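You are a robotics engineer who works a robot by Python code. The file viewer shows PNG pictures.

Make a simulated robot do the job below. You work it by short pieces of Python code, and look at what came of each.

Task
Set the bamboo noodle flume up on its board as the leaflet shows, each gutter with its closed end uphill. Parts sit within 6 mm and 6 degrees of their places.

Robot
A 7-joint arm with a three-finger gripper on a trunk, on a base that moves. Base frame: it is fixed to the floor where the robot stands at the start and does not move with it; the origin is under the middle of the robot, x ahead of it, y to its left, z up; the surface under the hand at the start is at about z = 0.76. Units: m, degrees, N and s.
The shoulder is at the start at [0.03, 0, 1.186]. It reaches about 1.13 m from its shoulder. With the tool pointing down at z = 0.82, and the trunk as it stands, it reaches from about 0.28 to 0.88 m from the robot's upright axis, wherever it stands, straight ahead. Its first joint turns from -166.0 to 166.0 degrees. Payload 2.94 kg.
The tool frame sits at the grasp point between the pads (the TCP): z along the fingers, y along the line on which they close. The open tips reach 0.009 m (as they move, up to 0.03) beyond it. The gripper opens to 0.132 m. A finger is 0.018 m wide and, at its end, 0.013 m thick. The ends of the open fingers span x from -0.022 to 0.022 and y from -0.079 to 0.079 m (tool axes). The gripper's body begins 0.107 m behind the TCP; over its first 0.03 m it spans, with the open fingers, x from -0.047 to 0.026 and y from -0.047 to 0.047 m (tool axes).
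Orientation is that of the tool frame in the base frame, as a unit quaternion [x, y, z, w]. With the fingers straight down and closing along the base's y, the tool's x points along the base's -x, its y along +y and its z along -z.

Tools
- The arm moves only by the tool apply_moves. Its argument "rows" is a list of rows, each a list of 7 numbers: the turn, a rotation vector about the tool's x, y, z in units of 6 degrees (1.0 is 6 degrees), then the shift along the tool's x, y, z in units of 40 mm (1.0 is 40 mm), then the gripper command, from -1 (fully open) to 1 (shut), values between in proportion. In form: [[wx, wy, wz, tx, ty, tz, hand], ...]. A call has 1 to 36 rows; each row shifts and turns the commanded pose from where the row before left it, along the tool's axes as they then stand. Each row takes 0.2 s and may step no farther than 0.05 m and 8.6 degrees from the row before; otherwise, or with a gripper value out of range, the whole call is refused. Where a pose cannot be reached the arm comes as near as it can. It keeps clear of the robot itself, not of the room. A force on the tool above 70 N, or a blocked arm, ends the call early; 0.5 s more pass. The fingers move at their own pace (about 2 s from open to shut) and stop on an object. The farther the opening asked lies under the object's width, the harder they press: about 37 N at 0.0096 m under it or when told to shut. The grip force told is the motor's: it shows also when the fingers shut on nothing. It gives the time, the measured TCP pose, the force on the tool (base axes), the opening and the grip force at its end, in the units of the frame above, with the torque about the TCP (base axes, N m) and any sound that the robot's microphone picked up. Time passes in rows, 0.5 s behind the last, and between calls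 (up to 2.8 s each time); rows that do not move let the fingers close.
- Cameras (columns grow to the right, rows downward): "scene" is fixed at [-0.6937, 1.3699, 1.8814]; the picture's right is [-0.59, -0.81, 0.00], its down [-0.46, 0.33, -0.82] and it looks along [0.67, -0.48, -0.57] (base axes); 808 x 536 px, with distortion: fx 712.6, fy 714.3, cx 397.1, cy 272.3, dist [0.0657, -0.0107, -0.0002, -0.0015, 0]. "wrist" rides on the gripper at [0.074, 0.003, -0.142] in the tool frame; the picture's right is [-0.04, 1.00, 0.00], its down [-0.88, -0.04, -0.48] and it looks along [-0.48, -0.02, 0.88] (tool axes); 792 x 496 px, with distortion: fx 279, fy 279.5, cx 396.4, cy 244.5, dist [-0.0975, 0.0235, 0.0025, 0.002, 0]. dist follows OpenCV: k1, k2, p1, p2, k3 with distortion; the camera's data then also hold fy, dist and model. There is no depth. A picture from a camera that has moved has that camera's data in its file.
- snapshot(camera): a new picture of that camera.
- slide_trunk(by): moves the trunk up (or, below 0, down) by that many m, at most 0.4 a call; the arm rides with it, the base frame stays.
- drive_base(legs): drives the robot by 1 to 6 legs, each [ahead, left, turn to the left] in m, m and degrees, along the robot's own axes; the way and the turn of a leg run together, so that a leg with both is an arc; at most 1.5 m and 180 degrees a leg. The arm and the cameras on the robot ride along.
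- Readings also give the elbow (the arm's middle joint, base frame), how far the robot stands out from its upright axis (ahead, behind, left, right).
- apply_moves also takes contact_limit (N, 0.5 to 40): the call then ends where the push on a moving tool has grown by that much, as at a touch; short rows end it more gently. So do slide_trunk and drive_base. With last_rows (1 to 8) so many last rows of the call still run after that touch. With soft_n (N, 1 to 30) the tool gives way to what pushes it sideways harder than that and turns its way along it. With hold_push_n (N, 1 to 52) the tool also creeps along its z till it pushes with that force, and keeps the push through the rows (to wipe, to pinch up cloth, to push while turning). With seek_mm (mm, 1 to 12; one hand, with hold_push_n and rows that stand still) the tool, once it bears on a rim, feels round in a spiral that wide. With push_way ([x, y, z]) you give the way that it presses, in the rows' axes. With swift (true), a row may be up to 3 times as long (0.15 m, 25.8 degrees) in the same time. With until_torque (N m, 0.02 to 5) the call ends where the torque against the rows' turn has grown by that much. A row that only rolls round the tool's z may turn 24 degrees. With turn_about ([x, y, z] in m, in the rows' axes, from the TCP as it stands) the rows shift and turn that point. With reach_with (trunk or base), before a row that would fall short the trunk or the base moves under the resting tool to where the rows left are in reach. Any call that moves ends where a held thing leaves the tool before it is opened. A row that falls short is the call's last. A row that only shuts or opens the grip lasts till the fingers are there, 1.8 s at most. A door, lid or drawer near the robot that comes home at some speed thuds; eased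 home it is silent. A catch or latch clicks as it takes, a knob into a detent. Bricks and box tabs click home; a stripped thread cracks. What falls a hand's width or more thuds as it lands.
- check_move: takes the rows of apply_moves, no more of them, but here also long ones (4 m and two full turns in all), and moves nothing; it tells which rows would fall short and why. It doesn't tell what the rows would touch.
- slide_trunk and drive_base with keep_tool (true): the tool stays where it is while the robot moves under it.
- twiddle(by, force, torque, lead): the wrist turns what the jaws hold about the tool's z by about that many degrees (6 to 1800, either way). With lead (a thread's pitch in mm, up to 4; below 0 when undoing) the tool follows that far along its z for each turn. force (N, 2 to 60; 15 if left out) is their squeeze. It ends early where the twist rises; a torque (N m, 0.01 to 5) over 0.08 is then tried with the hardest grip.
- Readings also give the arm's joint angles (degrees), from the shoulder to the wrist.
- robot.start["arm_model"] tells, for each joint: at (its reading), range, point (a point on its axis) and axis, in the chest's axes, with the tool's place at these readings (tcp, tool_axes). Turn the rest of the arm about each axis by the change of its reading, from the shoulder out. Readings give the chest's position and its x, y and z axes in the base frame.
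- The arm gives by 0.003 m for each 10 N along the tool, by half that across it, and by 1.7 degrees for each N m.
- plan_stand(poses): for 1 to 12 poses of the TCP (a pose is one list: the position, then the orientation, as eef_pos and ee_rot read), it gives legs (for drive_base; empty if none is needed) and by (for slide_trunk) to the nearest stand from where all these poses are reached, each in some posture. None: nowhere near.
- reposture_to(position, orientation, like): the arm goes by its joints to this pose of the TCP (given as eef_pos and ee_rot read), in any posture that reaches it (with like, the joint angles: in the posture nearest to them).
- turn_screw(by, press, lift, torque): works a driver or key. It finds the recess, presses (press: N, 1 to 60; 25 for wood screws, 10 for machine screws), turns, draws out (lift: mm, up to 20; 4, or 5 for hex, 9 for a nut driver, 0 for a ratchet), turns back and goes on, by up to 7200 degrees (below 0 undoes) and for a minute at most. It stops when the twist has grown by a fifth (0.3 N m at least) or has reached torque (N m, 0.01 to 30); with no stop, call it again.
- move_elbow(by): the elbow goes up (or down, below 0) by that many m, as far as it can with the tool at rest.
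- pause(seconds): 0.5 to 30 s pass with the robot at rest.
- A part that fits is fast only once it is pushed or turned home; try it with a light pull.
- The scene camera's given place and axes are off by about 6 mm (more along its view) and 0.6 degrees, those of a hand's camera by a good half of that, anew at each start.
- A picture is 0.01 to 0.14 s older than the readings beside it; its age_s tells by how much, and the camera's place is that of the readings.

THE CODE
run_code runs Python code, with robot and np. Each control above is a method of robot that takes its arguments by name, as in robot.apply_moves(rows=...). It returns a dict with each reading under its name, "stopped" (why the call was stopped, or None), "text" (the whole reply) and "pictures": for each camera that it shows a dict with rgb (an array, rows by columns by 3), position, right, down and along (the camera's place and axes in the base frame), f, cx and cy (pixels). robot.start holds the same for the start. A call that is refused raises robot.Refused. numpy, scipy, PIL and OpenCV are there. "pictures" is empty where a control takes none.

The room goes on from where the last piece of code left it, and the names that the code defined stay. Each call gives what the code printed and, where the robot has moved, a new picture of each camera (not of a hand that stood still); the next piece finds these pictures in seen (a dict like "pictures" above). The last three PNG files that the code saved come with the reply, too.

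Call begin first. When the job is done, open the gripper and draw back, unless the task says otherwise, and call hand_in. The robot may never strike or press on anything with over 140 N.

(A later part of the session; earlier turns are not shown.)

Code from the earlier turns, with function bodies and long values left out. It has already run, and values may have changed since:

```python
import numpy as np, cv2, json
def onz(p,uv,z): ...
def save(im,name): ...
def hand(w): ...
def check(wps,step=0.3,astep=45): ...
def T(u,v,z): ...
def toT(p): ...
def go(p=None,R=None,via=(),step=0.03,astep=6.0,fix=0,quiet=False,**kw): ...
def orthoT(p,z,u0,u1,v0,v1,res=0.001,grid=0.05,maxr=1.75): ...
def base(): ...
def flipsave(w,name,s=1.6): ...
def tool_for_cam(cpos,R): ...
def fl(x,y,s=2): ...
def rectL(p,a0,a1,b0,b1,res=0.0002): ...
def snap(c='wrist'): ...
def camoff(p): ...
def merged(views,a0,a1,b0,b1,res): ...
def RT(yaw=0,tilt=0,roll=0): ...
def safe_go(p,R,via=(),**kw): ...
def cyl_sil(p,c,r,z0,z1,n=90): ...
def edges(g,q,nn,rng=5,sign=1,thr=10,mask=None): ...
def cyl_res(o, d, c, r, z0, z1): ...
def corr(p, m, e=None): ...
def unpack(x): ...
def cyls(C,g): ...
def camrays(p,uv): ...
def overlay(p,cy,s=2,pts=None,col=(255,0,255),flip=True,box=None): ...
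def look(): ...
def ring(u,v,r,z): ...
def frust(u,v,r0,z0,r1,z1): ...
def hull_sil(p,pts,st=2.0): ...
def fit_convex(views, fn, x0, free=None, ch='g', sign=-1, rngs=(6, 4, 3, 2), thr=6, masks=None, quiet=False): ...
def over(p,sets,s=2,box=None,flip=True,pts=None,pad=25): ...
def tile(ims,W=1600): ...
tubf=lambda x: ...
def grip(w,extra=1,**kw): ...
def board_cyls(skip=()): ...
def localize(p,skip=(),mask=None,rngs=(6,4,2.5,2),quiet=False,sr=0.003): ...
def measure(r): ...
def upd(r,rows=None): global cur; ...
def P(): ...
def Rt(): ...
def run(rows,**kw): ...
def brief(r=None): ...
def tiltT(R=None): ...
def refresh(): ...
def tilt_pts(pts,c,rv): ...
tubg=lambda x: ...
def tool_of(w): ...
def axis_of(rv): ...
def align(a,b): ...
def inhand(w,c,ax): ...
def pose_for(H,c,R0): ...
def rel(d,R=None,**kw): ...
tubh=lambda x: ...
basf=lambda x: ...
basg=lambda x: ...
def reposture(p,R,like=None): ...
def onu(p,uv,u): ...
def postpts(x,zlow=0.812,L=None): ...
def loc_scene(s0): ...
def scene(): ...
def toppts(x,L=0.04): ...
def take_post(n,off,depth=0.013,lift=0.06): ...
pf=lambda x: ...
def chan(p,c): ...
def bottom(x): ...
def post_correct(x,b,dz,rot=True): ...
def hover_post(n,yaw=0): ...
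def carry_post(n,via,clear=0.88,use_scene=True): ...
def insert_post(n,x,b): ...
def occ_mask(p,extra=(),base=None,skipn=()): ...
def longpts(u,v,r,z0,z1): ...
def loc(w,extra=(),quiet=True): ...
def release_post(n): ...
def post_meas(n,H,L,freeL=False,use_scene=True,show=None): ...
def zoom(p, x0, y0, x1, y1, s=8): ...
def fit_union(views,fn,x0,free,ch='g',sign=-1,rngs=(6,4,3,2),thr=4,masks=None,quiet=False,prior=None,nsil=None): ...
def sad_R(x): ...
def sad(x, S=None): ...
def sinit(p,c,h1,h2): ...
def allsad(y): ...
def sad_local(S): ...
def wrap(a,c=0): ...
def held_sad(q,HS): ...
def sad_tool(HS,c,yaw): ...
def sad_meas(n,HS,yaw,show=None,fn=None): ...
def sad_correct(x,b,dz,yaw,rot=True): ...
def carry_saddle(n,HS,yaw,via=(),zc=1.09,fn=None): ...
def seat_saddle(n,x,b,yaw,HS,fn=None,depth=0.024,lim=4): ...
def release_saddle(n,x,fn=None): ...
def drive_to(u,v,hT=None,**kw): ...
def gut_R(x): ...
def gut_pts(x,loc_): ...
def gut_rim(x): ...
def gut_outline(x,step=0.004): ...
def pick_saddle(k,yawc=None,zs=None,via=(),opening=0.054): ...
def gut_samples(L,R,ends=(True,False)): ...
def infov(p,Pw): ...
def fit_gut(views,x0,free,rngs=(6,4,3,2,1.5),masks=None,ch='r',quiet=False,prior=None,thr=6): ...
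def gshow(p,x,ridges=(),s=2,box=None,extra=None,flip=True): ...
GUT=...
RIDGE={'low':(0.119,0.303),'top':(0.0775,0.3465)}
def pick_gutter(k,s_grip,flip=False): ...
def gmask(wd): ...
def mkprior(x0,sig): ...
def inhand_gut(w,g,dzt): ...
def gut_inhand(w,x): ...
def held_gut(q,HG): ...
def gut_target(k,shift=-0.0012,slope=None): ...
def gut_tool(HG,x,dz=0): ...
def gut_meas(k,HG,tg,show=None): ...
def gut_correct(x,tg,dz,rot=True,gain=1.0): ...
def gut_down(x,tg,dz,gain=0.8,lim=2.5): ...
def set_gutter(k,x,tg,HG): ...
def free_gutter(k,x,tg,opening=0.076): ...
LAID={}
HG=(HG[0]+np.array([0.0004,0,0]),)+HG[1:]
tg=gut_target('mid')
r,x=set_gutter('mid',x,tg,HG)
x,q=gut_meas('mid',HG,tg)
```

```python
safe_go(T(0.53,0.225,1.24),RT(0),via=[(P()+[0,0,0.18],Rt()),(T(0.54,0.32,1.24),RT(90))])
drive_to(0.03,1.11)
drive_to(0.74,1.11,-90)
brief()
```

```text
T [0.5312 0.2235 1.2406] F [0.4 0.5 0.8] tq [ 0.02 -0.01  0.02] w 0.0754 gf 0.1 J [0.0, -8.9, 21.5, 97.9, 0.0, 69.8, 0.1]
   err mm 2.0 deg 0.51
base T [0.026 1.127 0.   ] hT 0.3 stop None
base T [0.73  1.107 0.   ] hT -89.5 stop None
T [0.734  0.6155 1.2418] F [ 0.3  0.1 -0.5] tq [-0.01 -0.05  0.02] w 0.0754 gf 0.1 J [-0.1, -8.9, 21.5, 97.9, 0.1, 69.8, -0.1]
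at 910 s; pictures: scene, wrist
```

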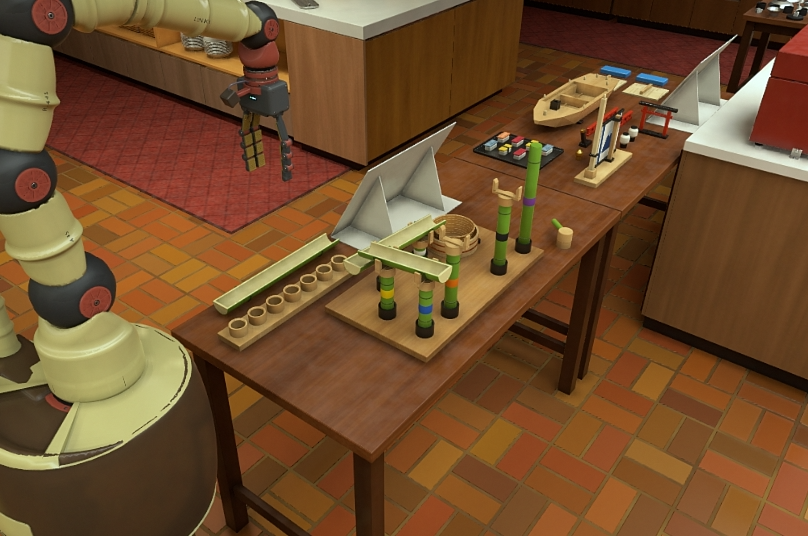

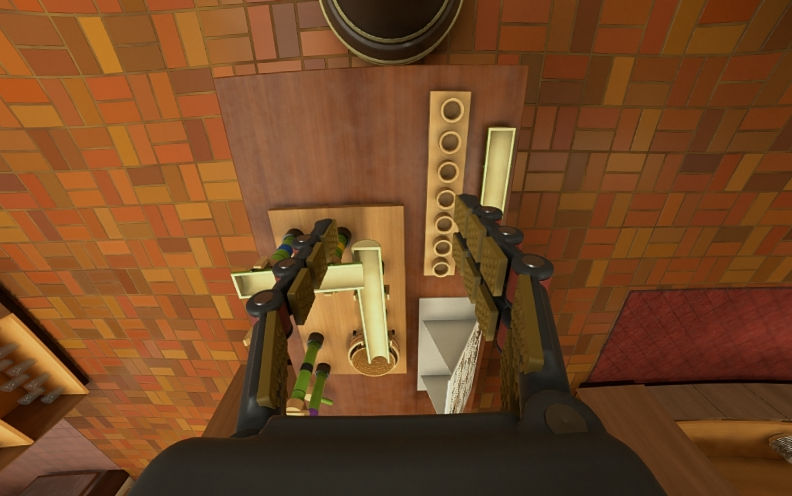

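```python
g=GUT['top'].copy()
pg=gut_pts(g,[[-0.12,0,0]])[0]
safe_go(pg+[0,0,0.09],RT(-90.4),via=[(pg+[0,0,0.3],RT(-90.4))],fix=1)
grip(0.08,2)
wa=refresh(); ga=fit_gut([wa],g,[0,1,3],masks=[gmask(0.08)],prior=mkprior(g,[.02,.02,.01,.1,.1,.1]))
save(gshow(wa,ga,RIDGE['top'],3,[200,0,600,420]),'a.png')
pg=gut_pts(ga,[[0,0,0]])[0]
safe_go(pg+[0,0,0.09],RT(np.degrees(ga[3])),fix=1)
wb=refresh(); gb=fit_gut([wa,wb],ga,[0,1,3],masks=[gmask(0.08)]*2,prior=mkprior(g,[.02,.02,.01,.1,.1,.1]))
save(gshow(wb,gb,RIDGE['top'],3,[200,0,600,420]),'b.png')
```

```text
T [0.9482 0.5508 0.8821] F [ 0.3  0.2 -0.9] tq [0.02 0.   0.02] w 0.0754 gf 0.1 J [-22.1, 21.9, 37.1, 87.1, -0.1, 33.4, 23.1]
   err mm 1.1 deg 0.15
gutter [0.9478 0.4302 0.7918] ypr [-90.38   0.     0.  ] R 0.0275 n 315 end 34 med 0.09
T [0.9483 0.4296 0.8816] F [ 0.3 -0.3 -0.3] tq [-0.02  0.04 -0.04] w 0.0796 gf 0.0 J [-18.1, 36.6, 29.4, 69.5, 0.4, 44.1, 18.8]
   err mm 0.8 deg 0.16
gutter [0.9474 0.4302 0.7918] ypr [-90.36   0.     0.  ] R 0.0275 n 547 end 34 med 0.34
at 919 s; pictures: scene, wrist, a.png, b.png
```

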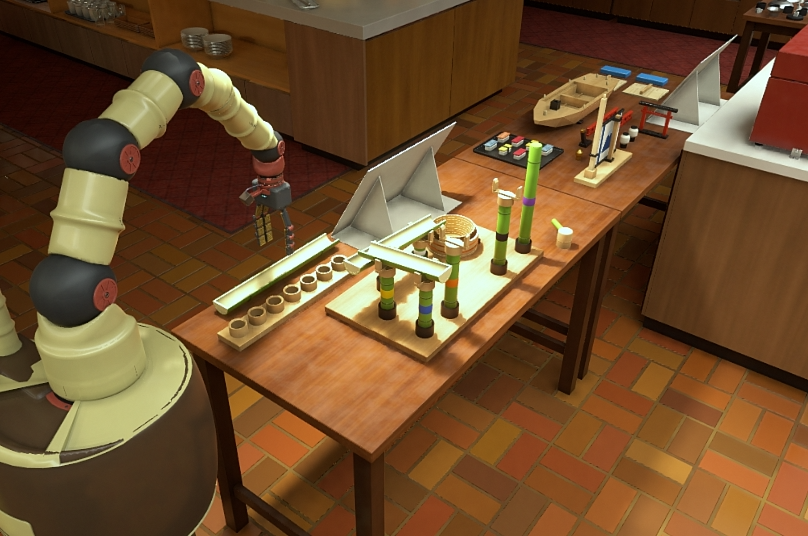

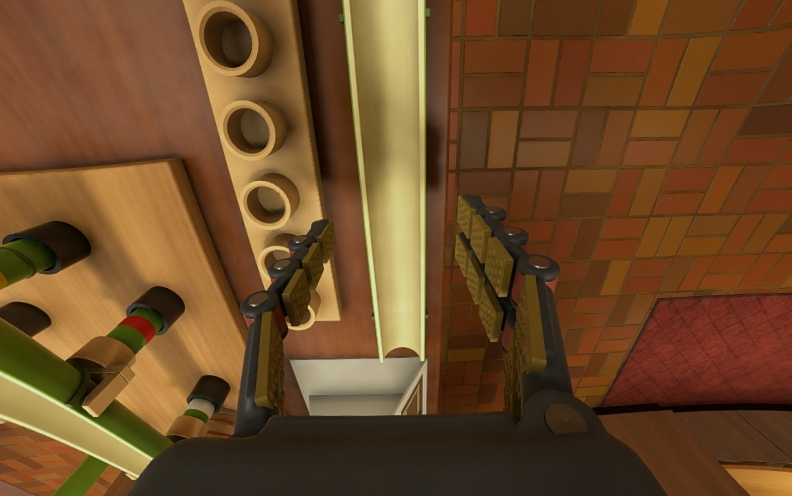

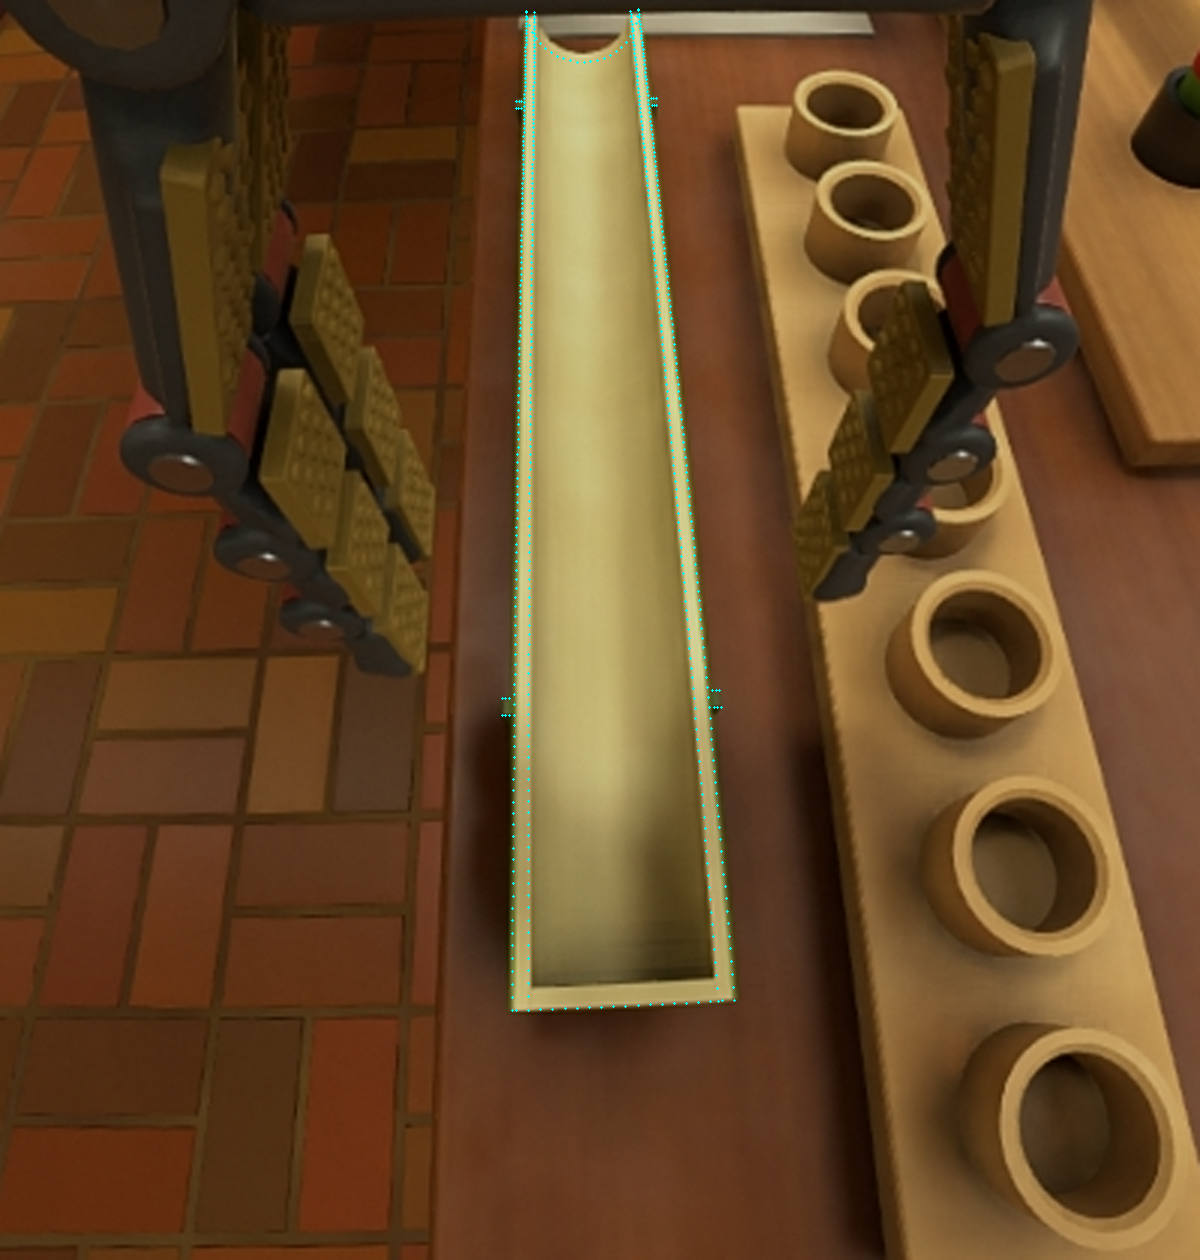

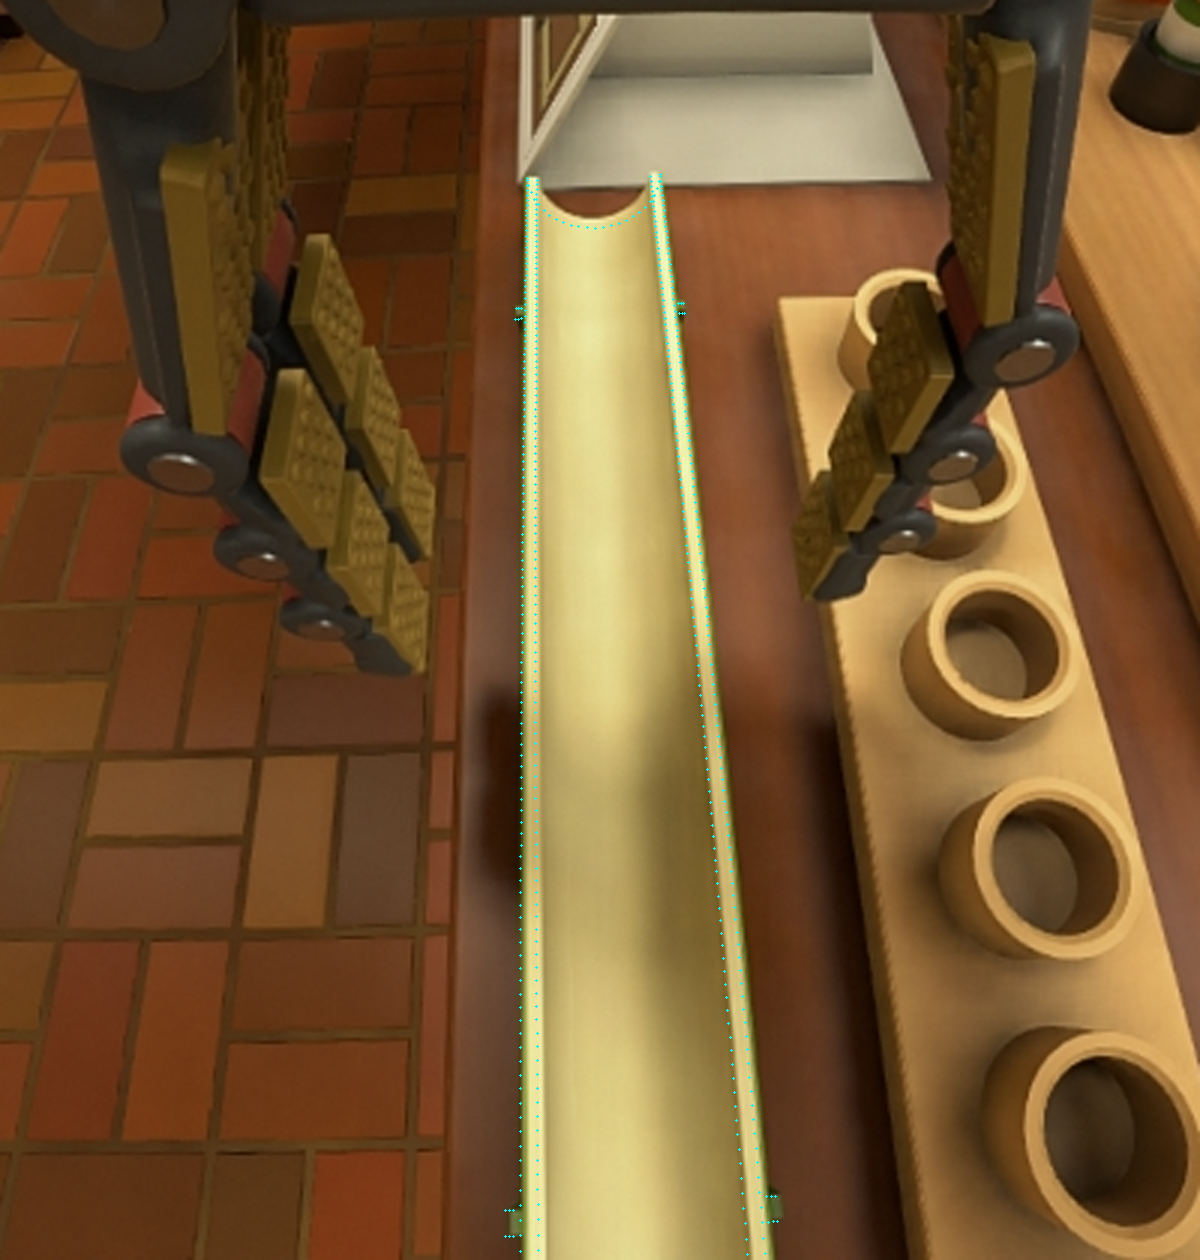

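```python
print('rack edge',toT(onz(wb,(315,180),0.775)),'ring',toT(onz(wb,(289,200),0.80)))
gb=fit_gut([wb],ga,[0,3],masks=[gmask(0.08)],prior=mkprior(ga,[.02,.02,.01,.1,.1,.1]))
g=gb; GUT['top']=g
tp,tR=tool_of(wb); off=gut_pts(g,[[-0.002,0,0]])[0]-tp; off[2]=0; print(np.round(toT(off)*1000,1))
yaw=np.degrees(g[3])
go(P()+off+[0,0,-0.03],RT(yaw),step=0.01,quiet=True)
wc=refresh()
r=go(np.r_[P()[:2],g[2]+0.0155],RT(yaw),step=0.005,contact_limit=3); assert not r['stopped']
w0=refresh(); g0=fit_gut([w0],g,[0,3],masks=[gmask(0.08)],prior=mkprior(g,[.005,.005,.01,.1,.1,.1]))
save(gshow(w0,g0,RIDGE['top'],3,[200,0,600,420]),'b.png')
grip(0.049,3); brief(); zg=P()[2]
w1=refresh()
r=rel([0,0,0.03],step=0.005)
w=refresh()
x3,x6,x7=inhand_gut(w,g0,0.7918-zg)
HG=gut_inhand(w,(x3+x6)/2); print(np.round(HG[0]*1000,1),np.round(HG[1].as_euler('xyz',degrees=True),2))
save(gshow(w,x6,RIDGE['top'],3,[200,0,600,420]),'a.png')
```

```text
rack edge [0.87600563 0.44481904 0.775     ] ring [0.8581452  0.43554397 0.8       ]
gutter [0.9467 0.4302 0.7918] ypr [-90.12   0.     0.  ] R 0.0275 n 238 end 0 med 0.10
[-1.6  1.8  0. ]
T [0.9465 0.4324 0.8073] F [0.2 0.3 0.1] tq [-0.01 -0.03 -0.03] w 0.0796 gf 0.1 J [-18.2, 42.5, 31.2, 67.0, -0.4, 38.8, 19.4]
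   err mm 0.3 deg 0.20
gutter [0.9473 0.4302 0.7918] ypr [-90.46   0.     0.  ] R 0.0275 n 219 end 0 med 0.23
T [0.9467 0.4326 0.8073] F [-0.5  0.5 -0.4] tq [0.16 0.08 0.05] w 0.0568 gf 22.4 J [-18.0, 42.6, 31.1, 66.9, 0.5, 39.0, 18.5]
T [0.9463 0.432  0.8375] F [-0.   0.9 -1.6] tq [-0.03  0.03  0.04] w 0.0568 gf 22.2 J [-17.9, 39.8, 30.7, 68.4, 0.4, 40.5, 18.6]
   err mm 0.4 deg 0.13
gutter [0.9449 0.4223 0.8201] ypr [-90.2   0.    0. ] R 0.0275 n 181 end 0 med 0.21
gutter [0.9444 0.4223 0.8201] ypr [-90.27  -0.58   8.46] R 0.0275 n 180 end 0 med 0.12
gutter [0.9451 0.4222 0.8174] ypr [-9.03e+01 -7.60e-01  2.00e-02] R 0.0275 n 183 end 0 med 0.12
[-9.7 -0.6 15.5] [-1.7605e+02  9.0000e-02 -1.7999e+02]
at 926 s; pictures: scene, wrist, b.png, a.png
```

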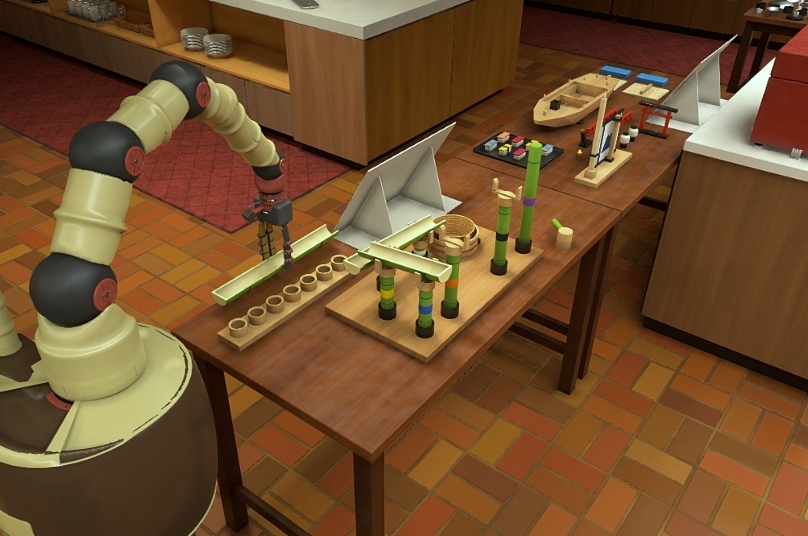

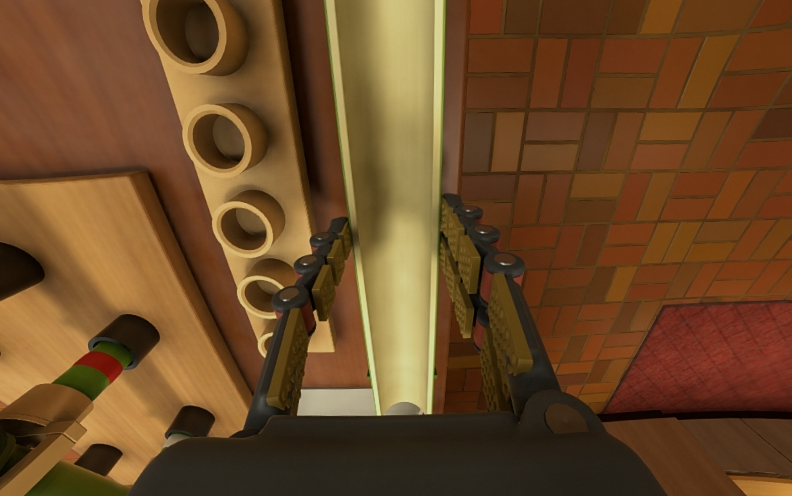

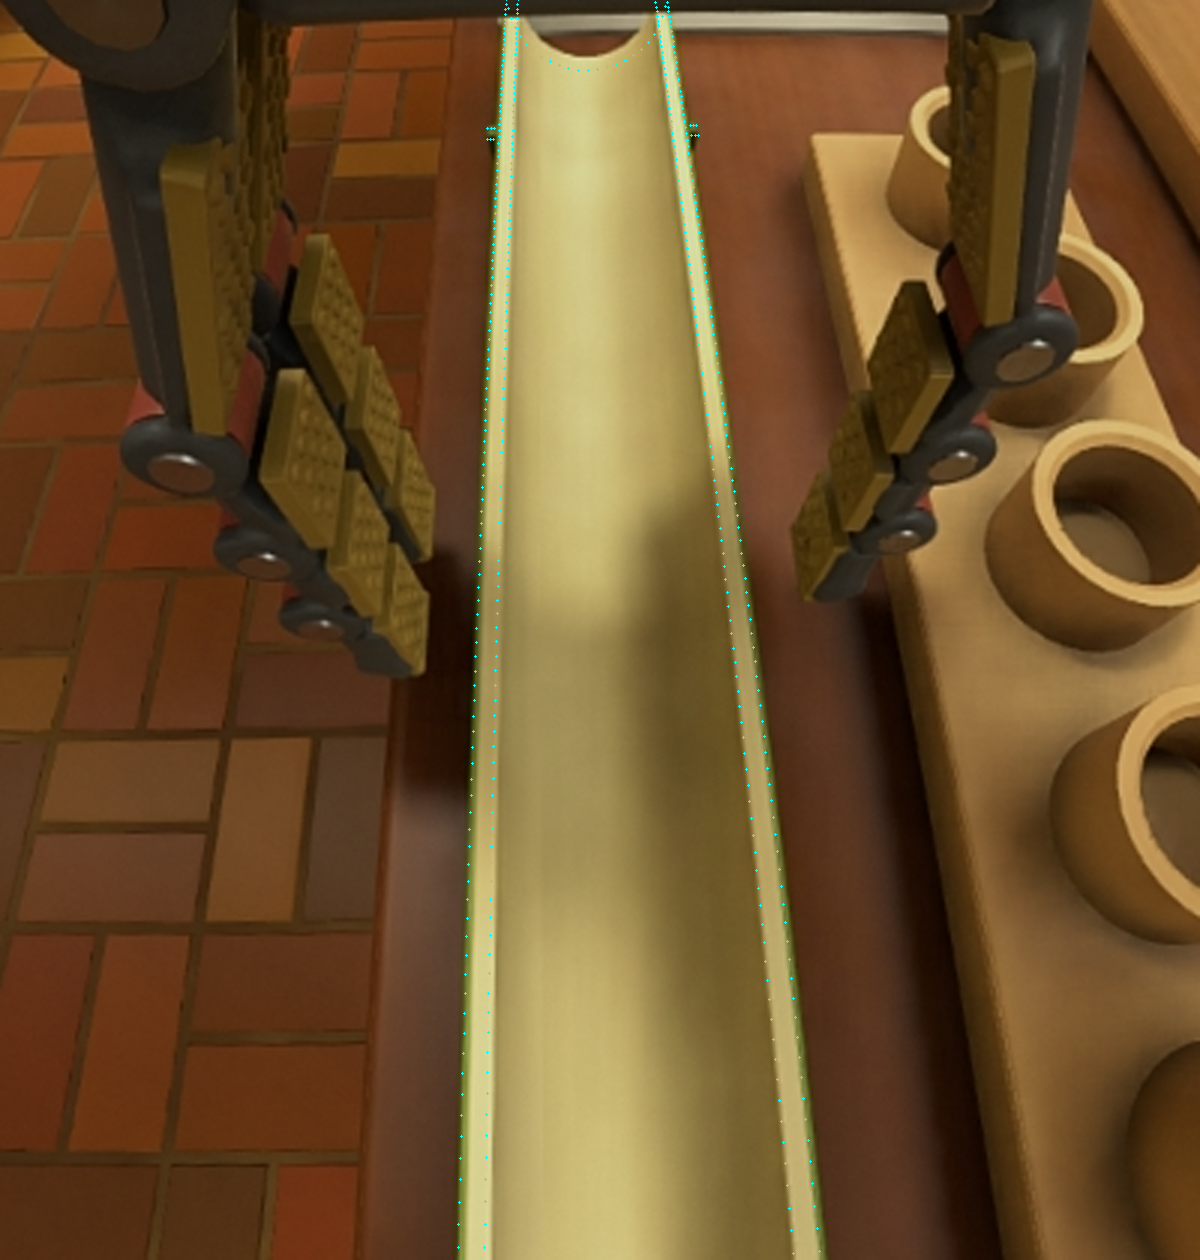

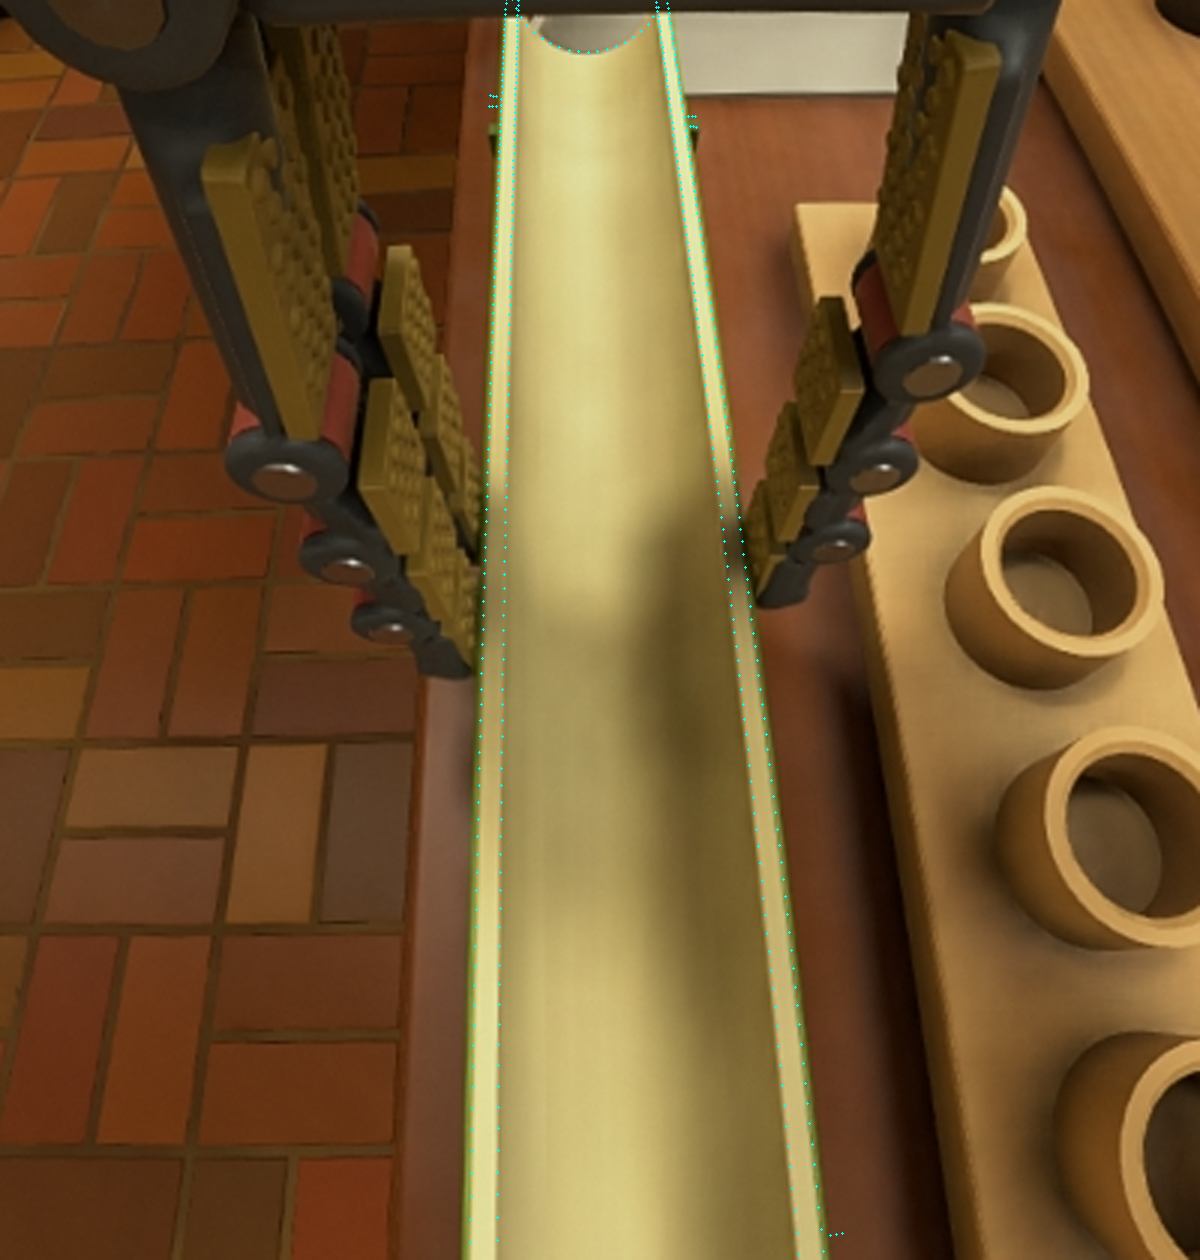

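```python
HG0=gut_inhand(w0,g0); print('pre',np.round(HG0[0]*1000,1),np.round(HG0[1].as_euler('xyz',degrees=True),2))
x=held_gut(w,HG0)
x1=fit_gut([w],x,[0,3],masks=[gmask(0.056)],rngs=(3,2,1.5))
x2=fit_gut([w],x1,[0,3,4],masks=[gmask(0.056)],rngs=(2,1.5))
HG=gut_inhand(w,x1); print(np.round(HG[0]*1000,1),np.round(HG[1].as_euler('xyz',degrees=True),2))
ims=[gshow(p_,x_,RIDGE['top'],8,[355,355,450,415]) for p_,x_ in ((w0,g0),(w,x1))]
ims2=[gshow(p_,x_,RIDGE['top'],8,b_) for p_,x_,b_ in ((wb,gb,[330,0,450,40]),(wa,ga,[345,165,450,205]),(wb,gb,[355,300,450,335]))]
save(np.vstack(ims),'a.png'); 
save(np.vstack([cv2.copyMakeBorder(i,0,5,0,960-i.shape[1],0) for i in ims2]),'b.png')
```

```text
pre [-2.3  0.6 15.6] [-179.7    -0.3  -179.72]
gutter [0.9453 0.4297 0.82  ] ypr [-90.41   0.1    0.57] R 0.0275 n 177 end 0 med 0.35
gutter [0.9453 0.4297 0.82  ] ypr [-90.43  -0.29   0.57] R 0.0275 n 176 end 0 med 0.36
[-2.3  0.1 15.6] [-179.7    -0.3  -179.82]
at 926 s; pictures: a.png, b.png
```

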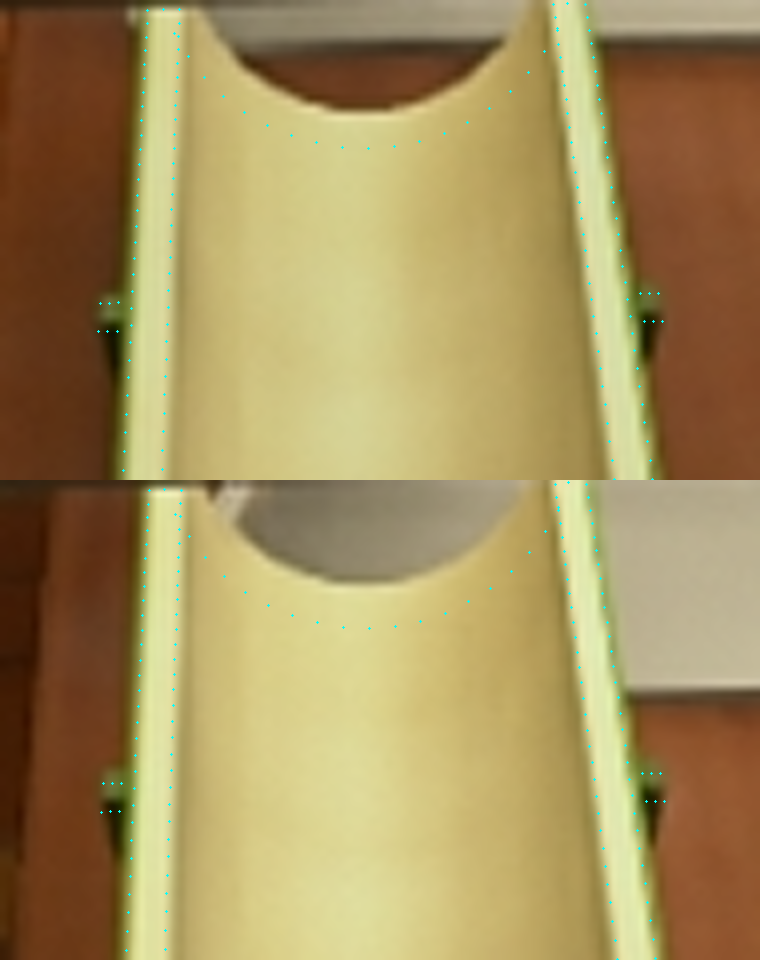

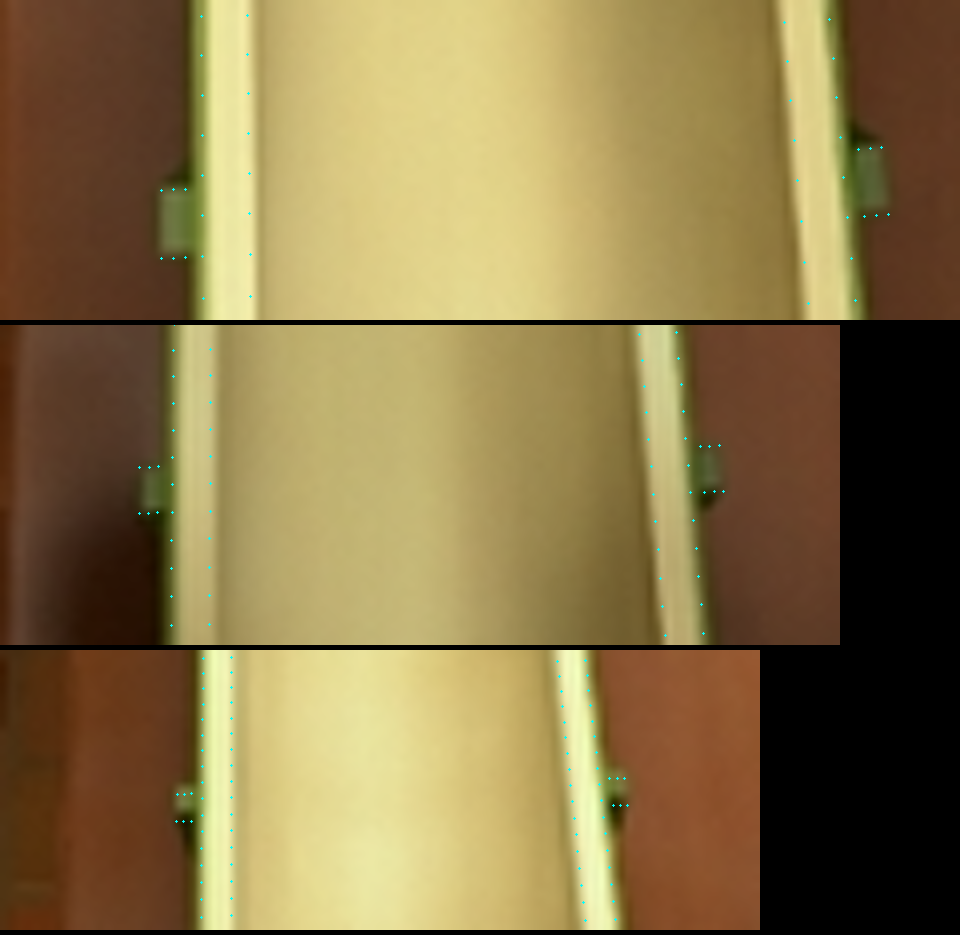

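```python
RIDGE['top']=(0.0775,0.3475)
HG=(HG[0]+np.array([-0.0003,0,0]),)+HG[1:]
p0=P()
safe_go(T(0.74,0.56,1.25),RT(0),via=[(p0+T(0,0.07,0.02),Rt()),(T(0.92,0.55,1.10),Rt()),(T(0.85,0.54,1.25),RT(-70))],step=0.02,astep=4)
w=refresh(); x=held_gut(w,HG); x1=fit_gut([w],x,[0,1,3],masks=[gmask(0.056)],rngs=(3,2,1.5),prior=mkprior(x,[.001,.001,.01,.1,.1,.1]))
save(gshow(w,x,RIDGE['top'],3,[200,0,600,420]),'a.png')
```

```text
T [0.7412 0.5591 1.2505] F [-1.2  1.  -1.1] tq [-0.01 -0.01  0.02] w 0.0568 gf 22.3 J [-0.8, -1.5, 20.0, 89.5, -0.1, 71.9, -88.6]
   err mm 1.6 deg 0.25
gutter [0.744  0.5602 1.2355] ypr [-0.08  0.47  0.37] R 0.0275 n 180 end 0 med 0.35
at 936 s; pictures: scene, wrist, a.png
```

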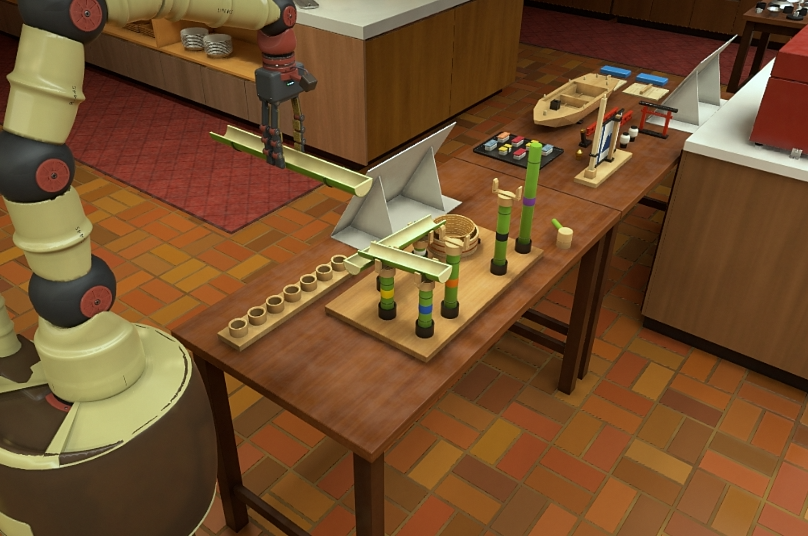

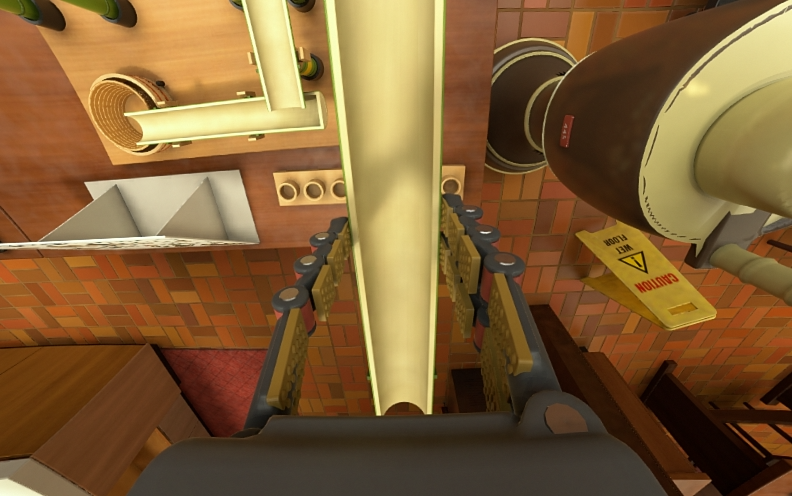

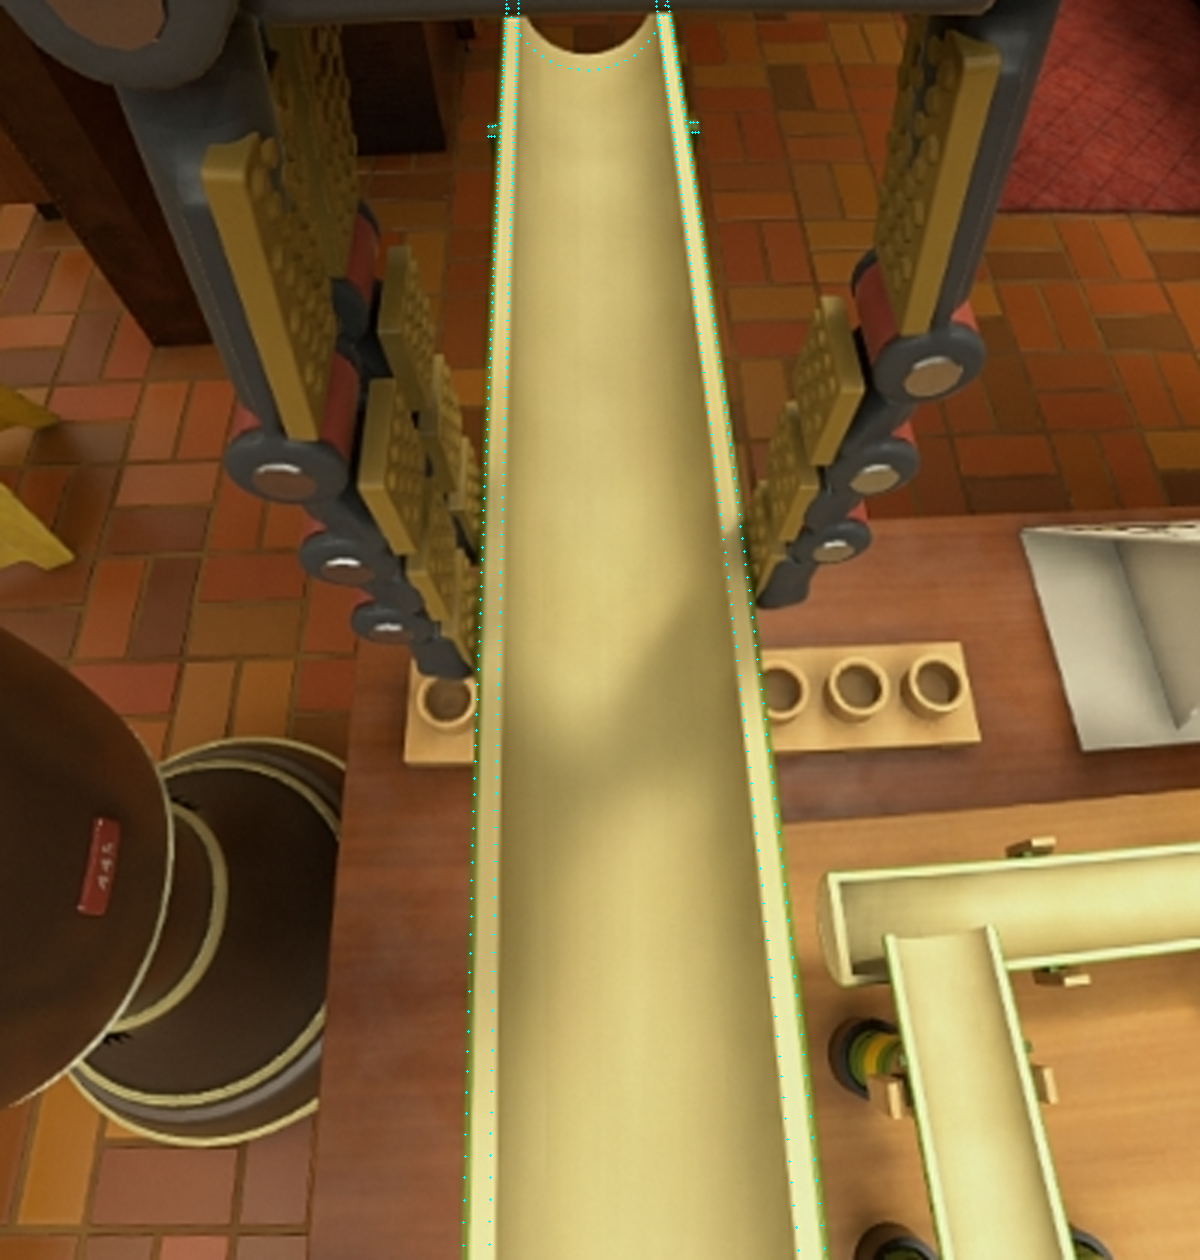

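```python
drive_to(0.735,1.12,0)
drive_to(0.02,1.12,0)
drive_to(0.03,0.6,0)
drive_to(0.04,0.18,0)
brief()
w=refresh(); x=held_gut(w,HG); x1=fit_gut([w],x,[0,1,3],masks=[gmask(0.056)],rngs=(3,2,1.5),prior=mkprior(x,[.001,.001,.01,.1,.1,.1]))
print(np.round(x[:3],4),np.round(np.degrees(x[3:6]),2))
save(gshow(w,x,RIDGE['top'],8,[355,355,450,415]),'a.png')
```

```text
base T [0.733 1.116 0.   ] hT -0.0 stop None
base T [0.026 1.12  0.   ] hT -0.4 stop None
base T [0.027 0.606 0.   ] hT 0.1 stop None
base T [0.041 0.19  0.   ] hT -0.2 stop None
T [0.5862 0.1941 1.2492] F [ 0.3  0.2 -0.5] tq [-0.01 -0.01  0.02] w 0.0568 gf 21.9 J [-0.7, -1.6, 20.0, 89.5, 0.1, 71.8, -88.6]
gutter [0.5856 0.1988 1.2354] ypr [88.85  0.39  0.28] R 0.0275 n 164 end 0 med 0.28
[0.5858 0.1988 1.2354] [88.93  0.39  0.28]
at 950 s; pictures: scene, wrist, a.png
```

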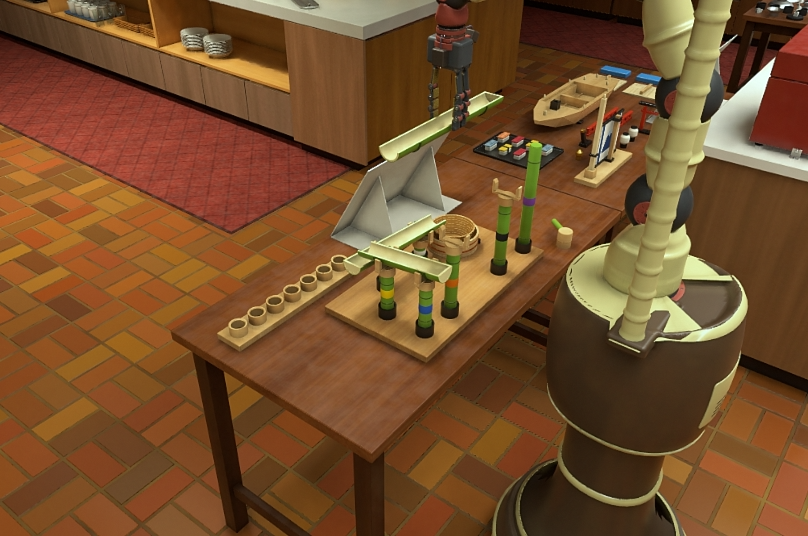

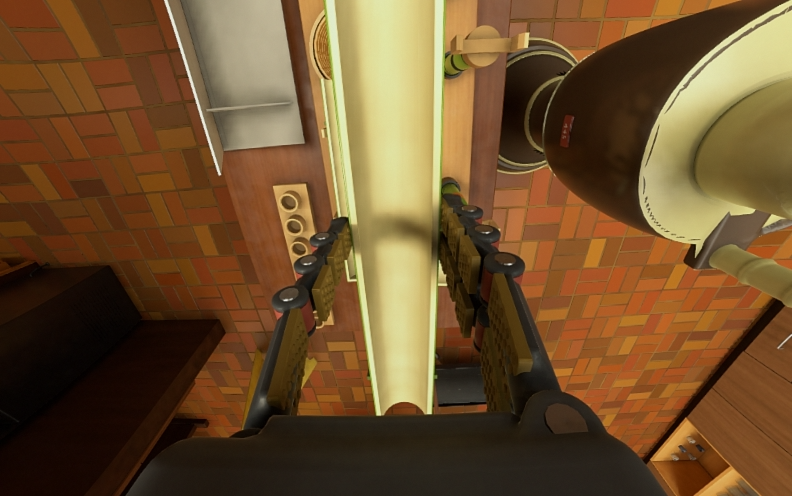

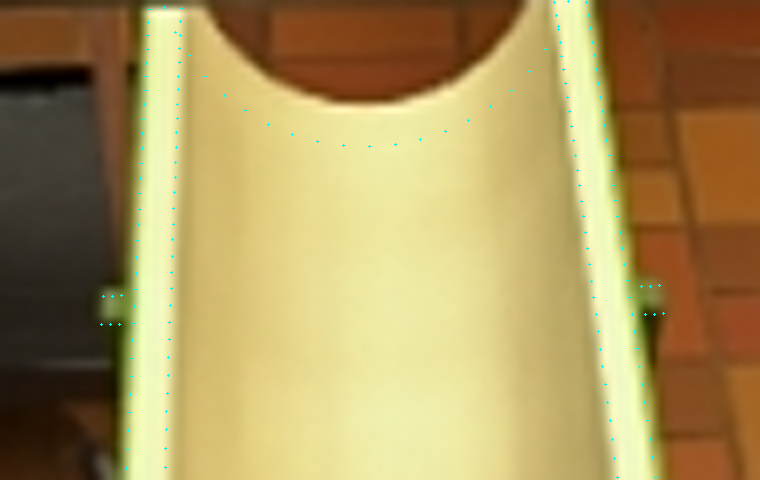

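```python
tg=gut_target('top'); print(np.round(tg[:3],4),np.round(np.degrees(tg[3:6]),2))
print('ends',toT(gut_pts(tg,[[-0.2105,0,0]])[0]),toT(gut_pts(tg,[[0.2105,0,-0.028]])[0]))
p,R=gut_tool(HG,tg,0.05); print(np.round(toT(p),4))
safe_go(p,R,via=[(np.r_[p[:2],1.22],R)],step=0.015,fix=1,contact_limit=4)
x,q=gut_meas('top',HG,tg,'a.png')
```

```text
[0.4777 0.1856 1.0382] [90.01  5.92  0.  ]
ends [ 0.47770365 -0.02375935  1.05987973] [0.47764366 0.39211085 0.98862683]
[0.4777 0.1846 1.1039]
T [0.4775 0.1847 1.1048] F [ 0.7  0.2 -0.8] tq [-0.02 -0.06  0.01] w 0.0568 gf 22.2 J [-2.9, -13.5, 31.5, 111.6, -6.9, 50.3, -83.4]
   err mm 0.8 deg 0.25
loc: cam shift T mm [-0.  -0.  -0.5] rot T deg [-0.01  0.01  0.01] tcp-eef [ 0.8  0.6 -1.7] n 37 med 0.07
along(down+), across, up mm [ 1.  0. 50.] ypr err [ 0.35 -0.27 -0.09]
at 960 s; pictures: scene, wrist, a.png
```

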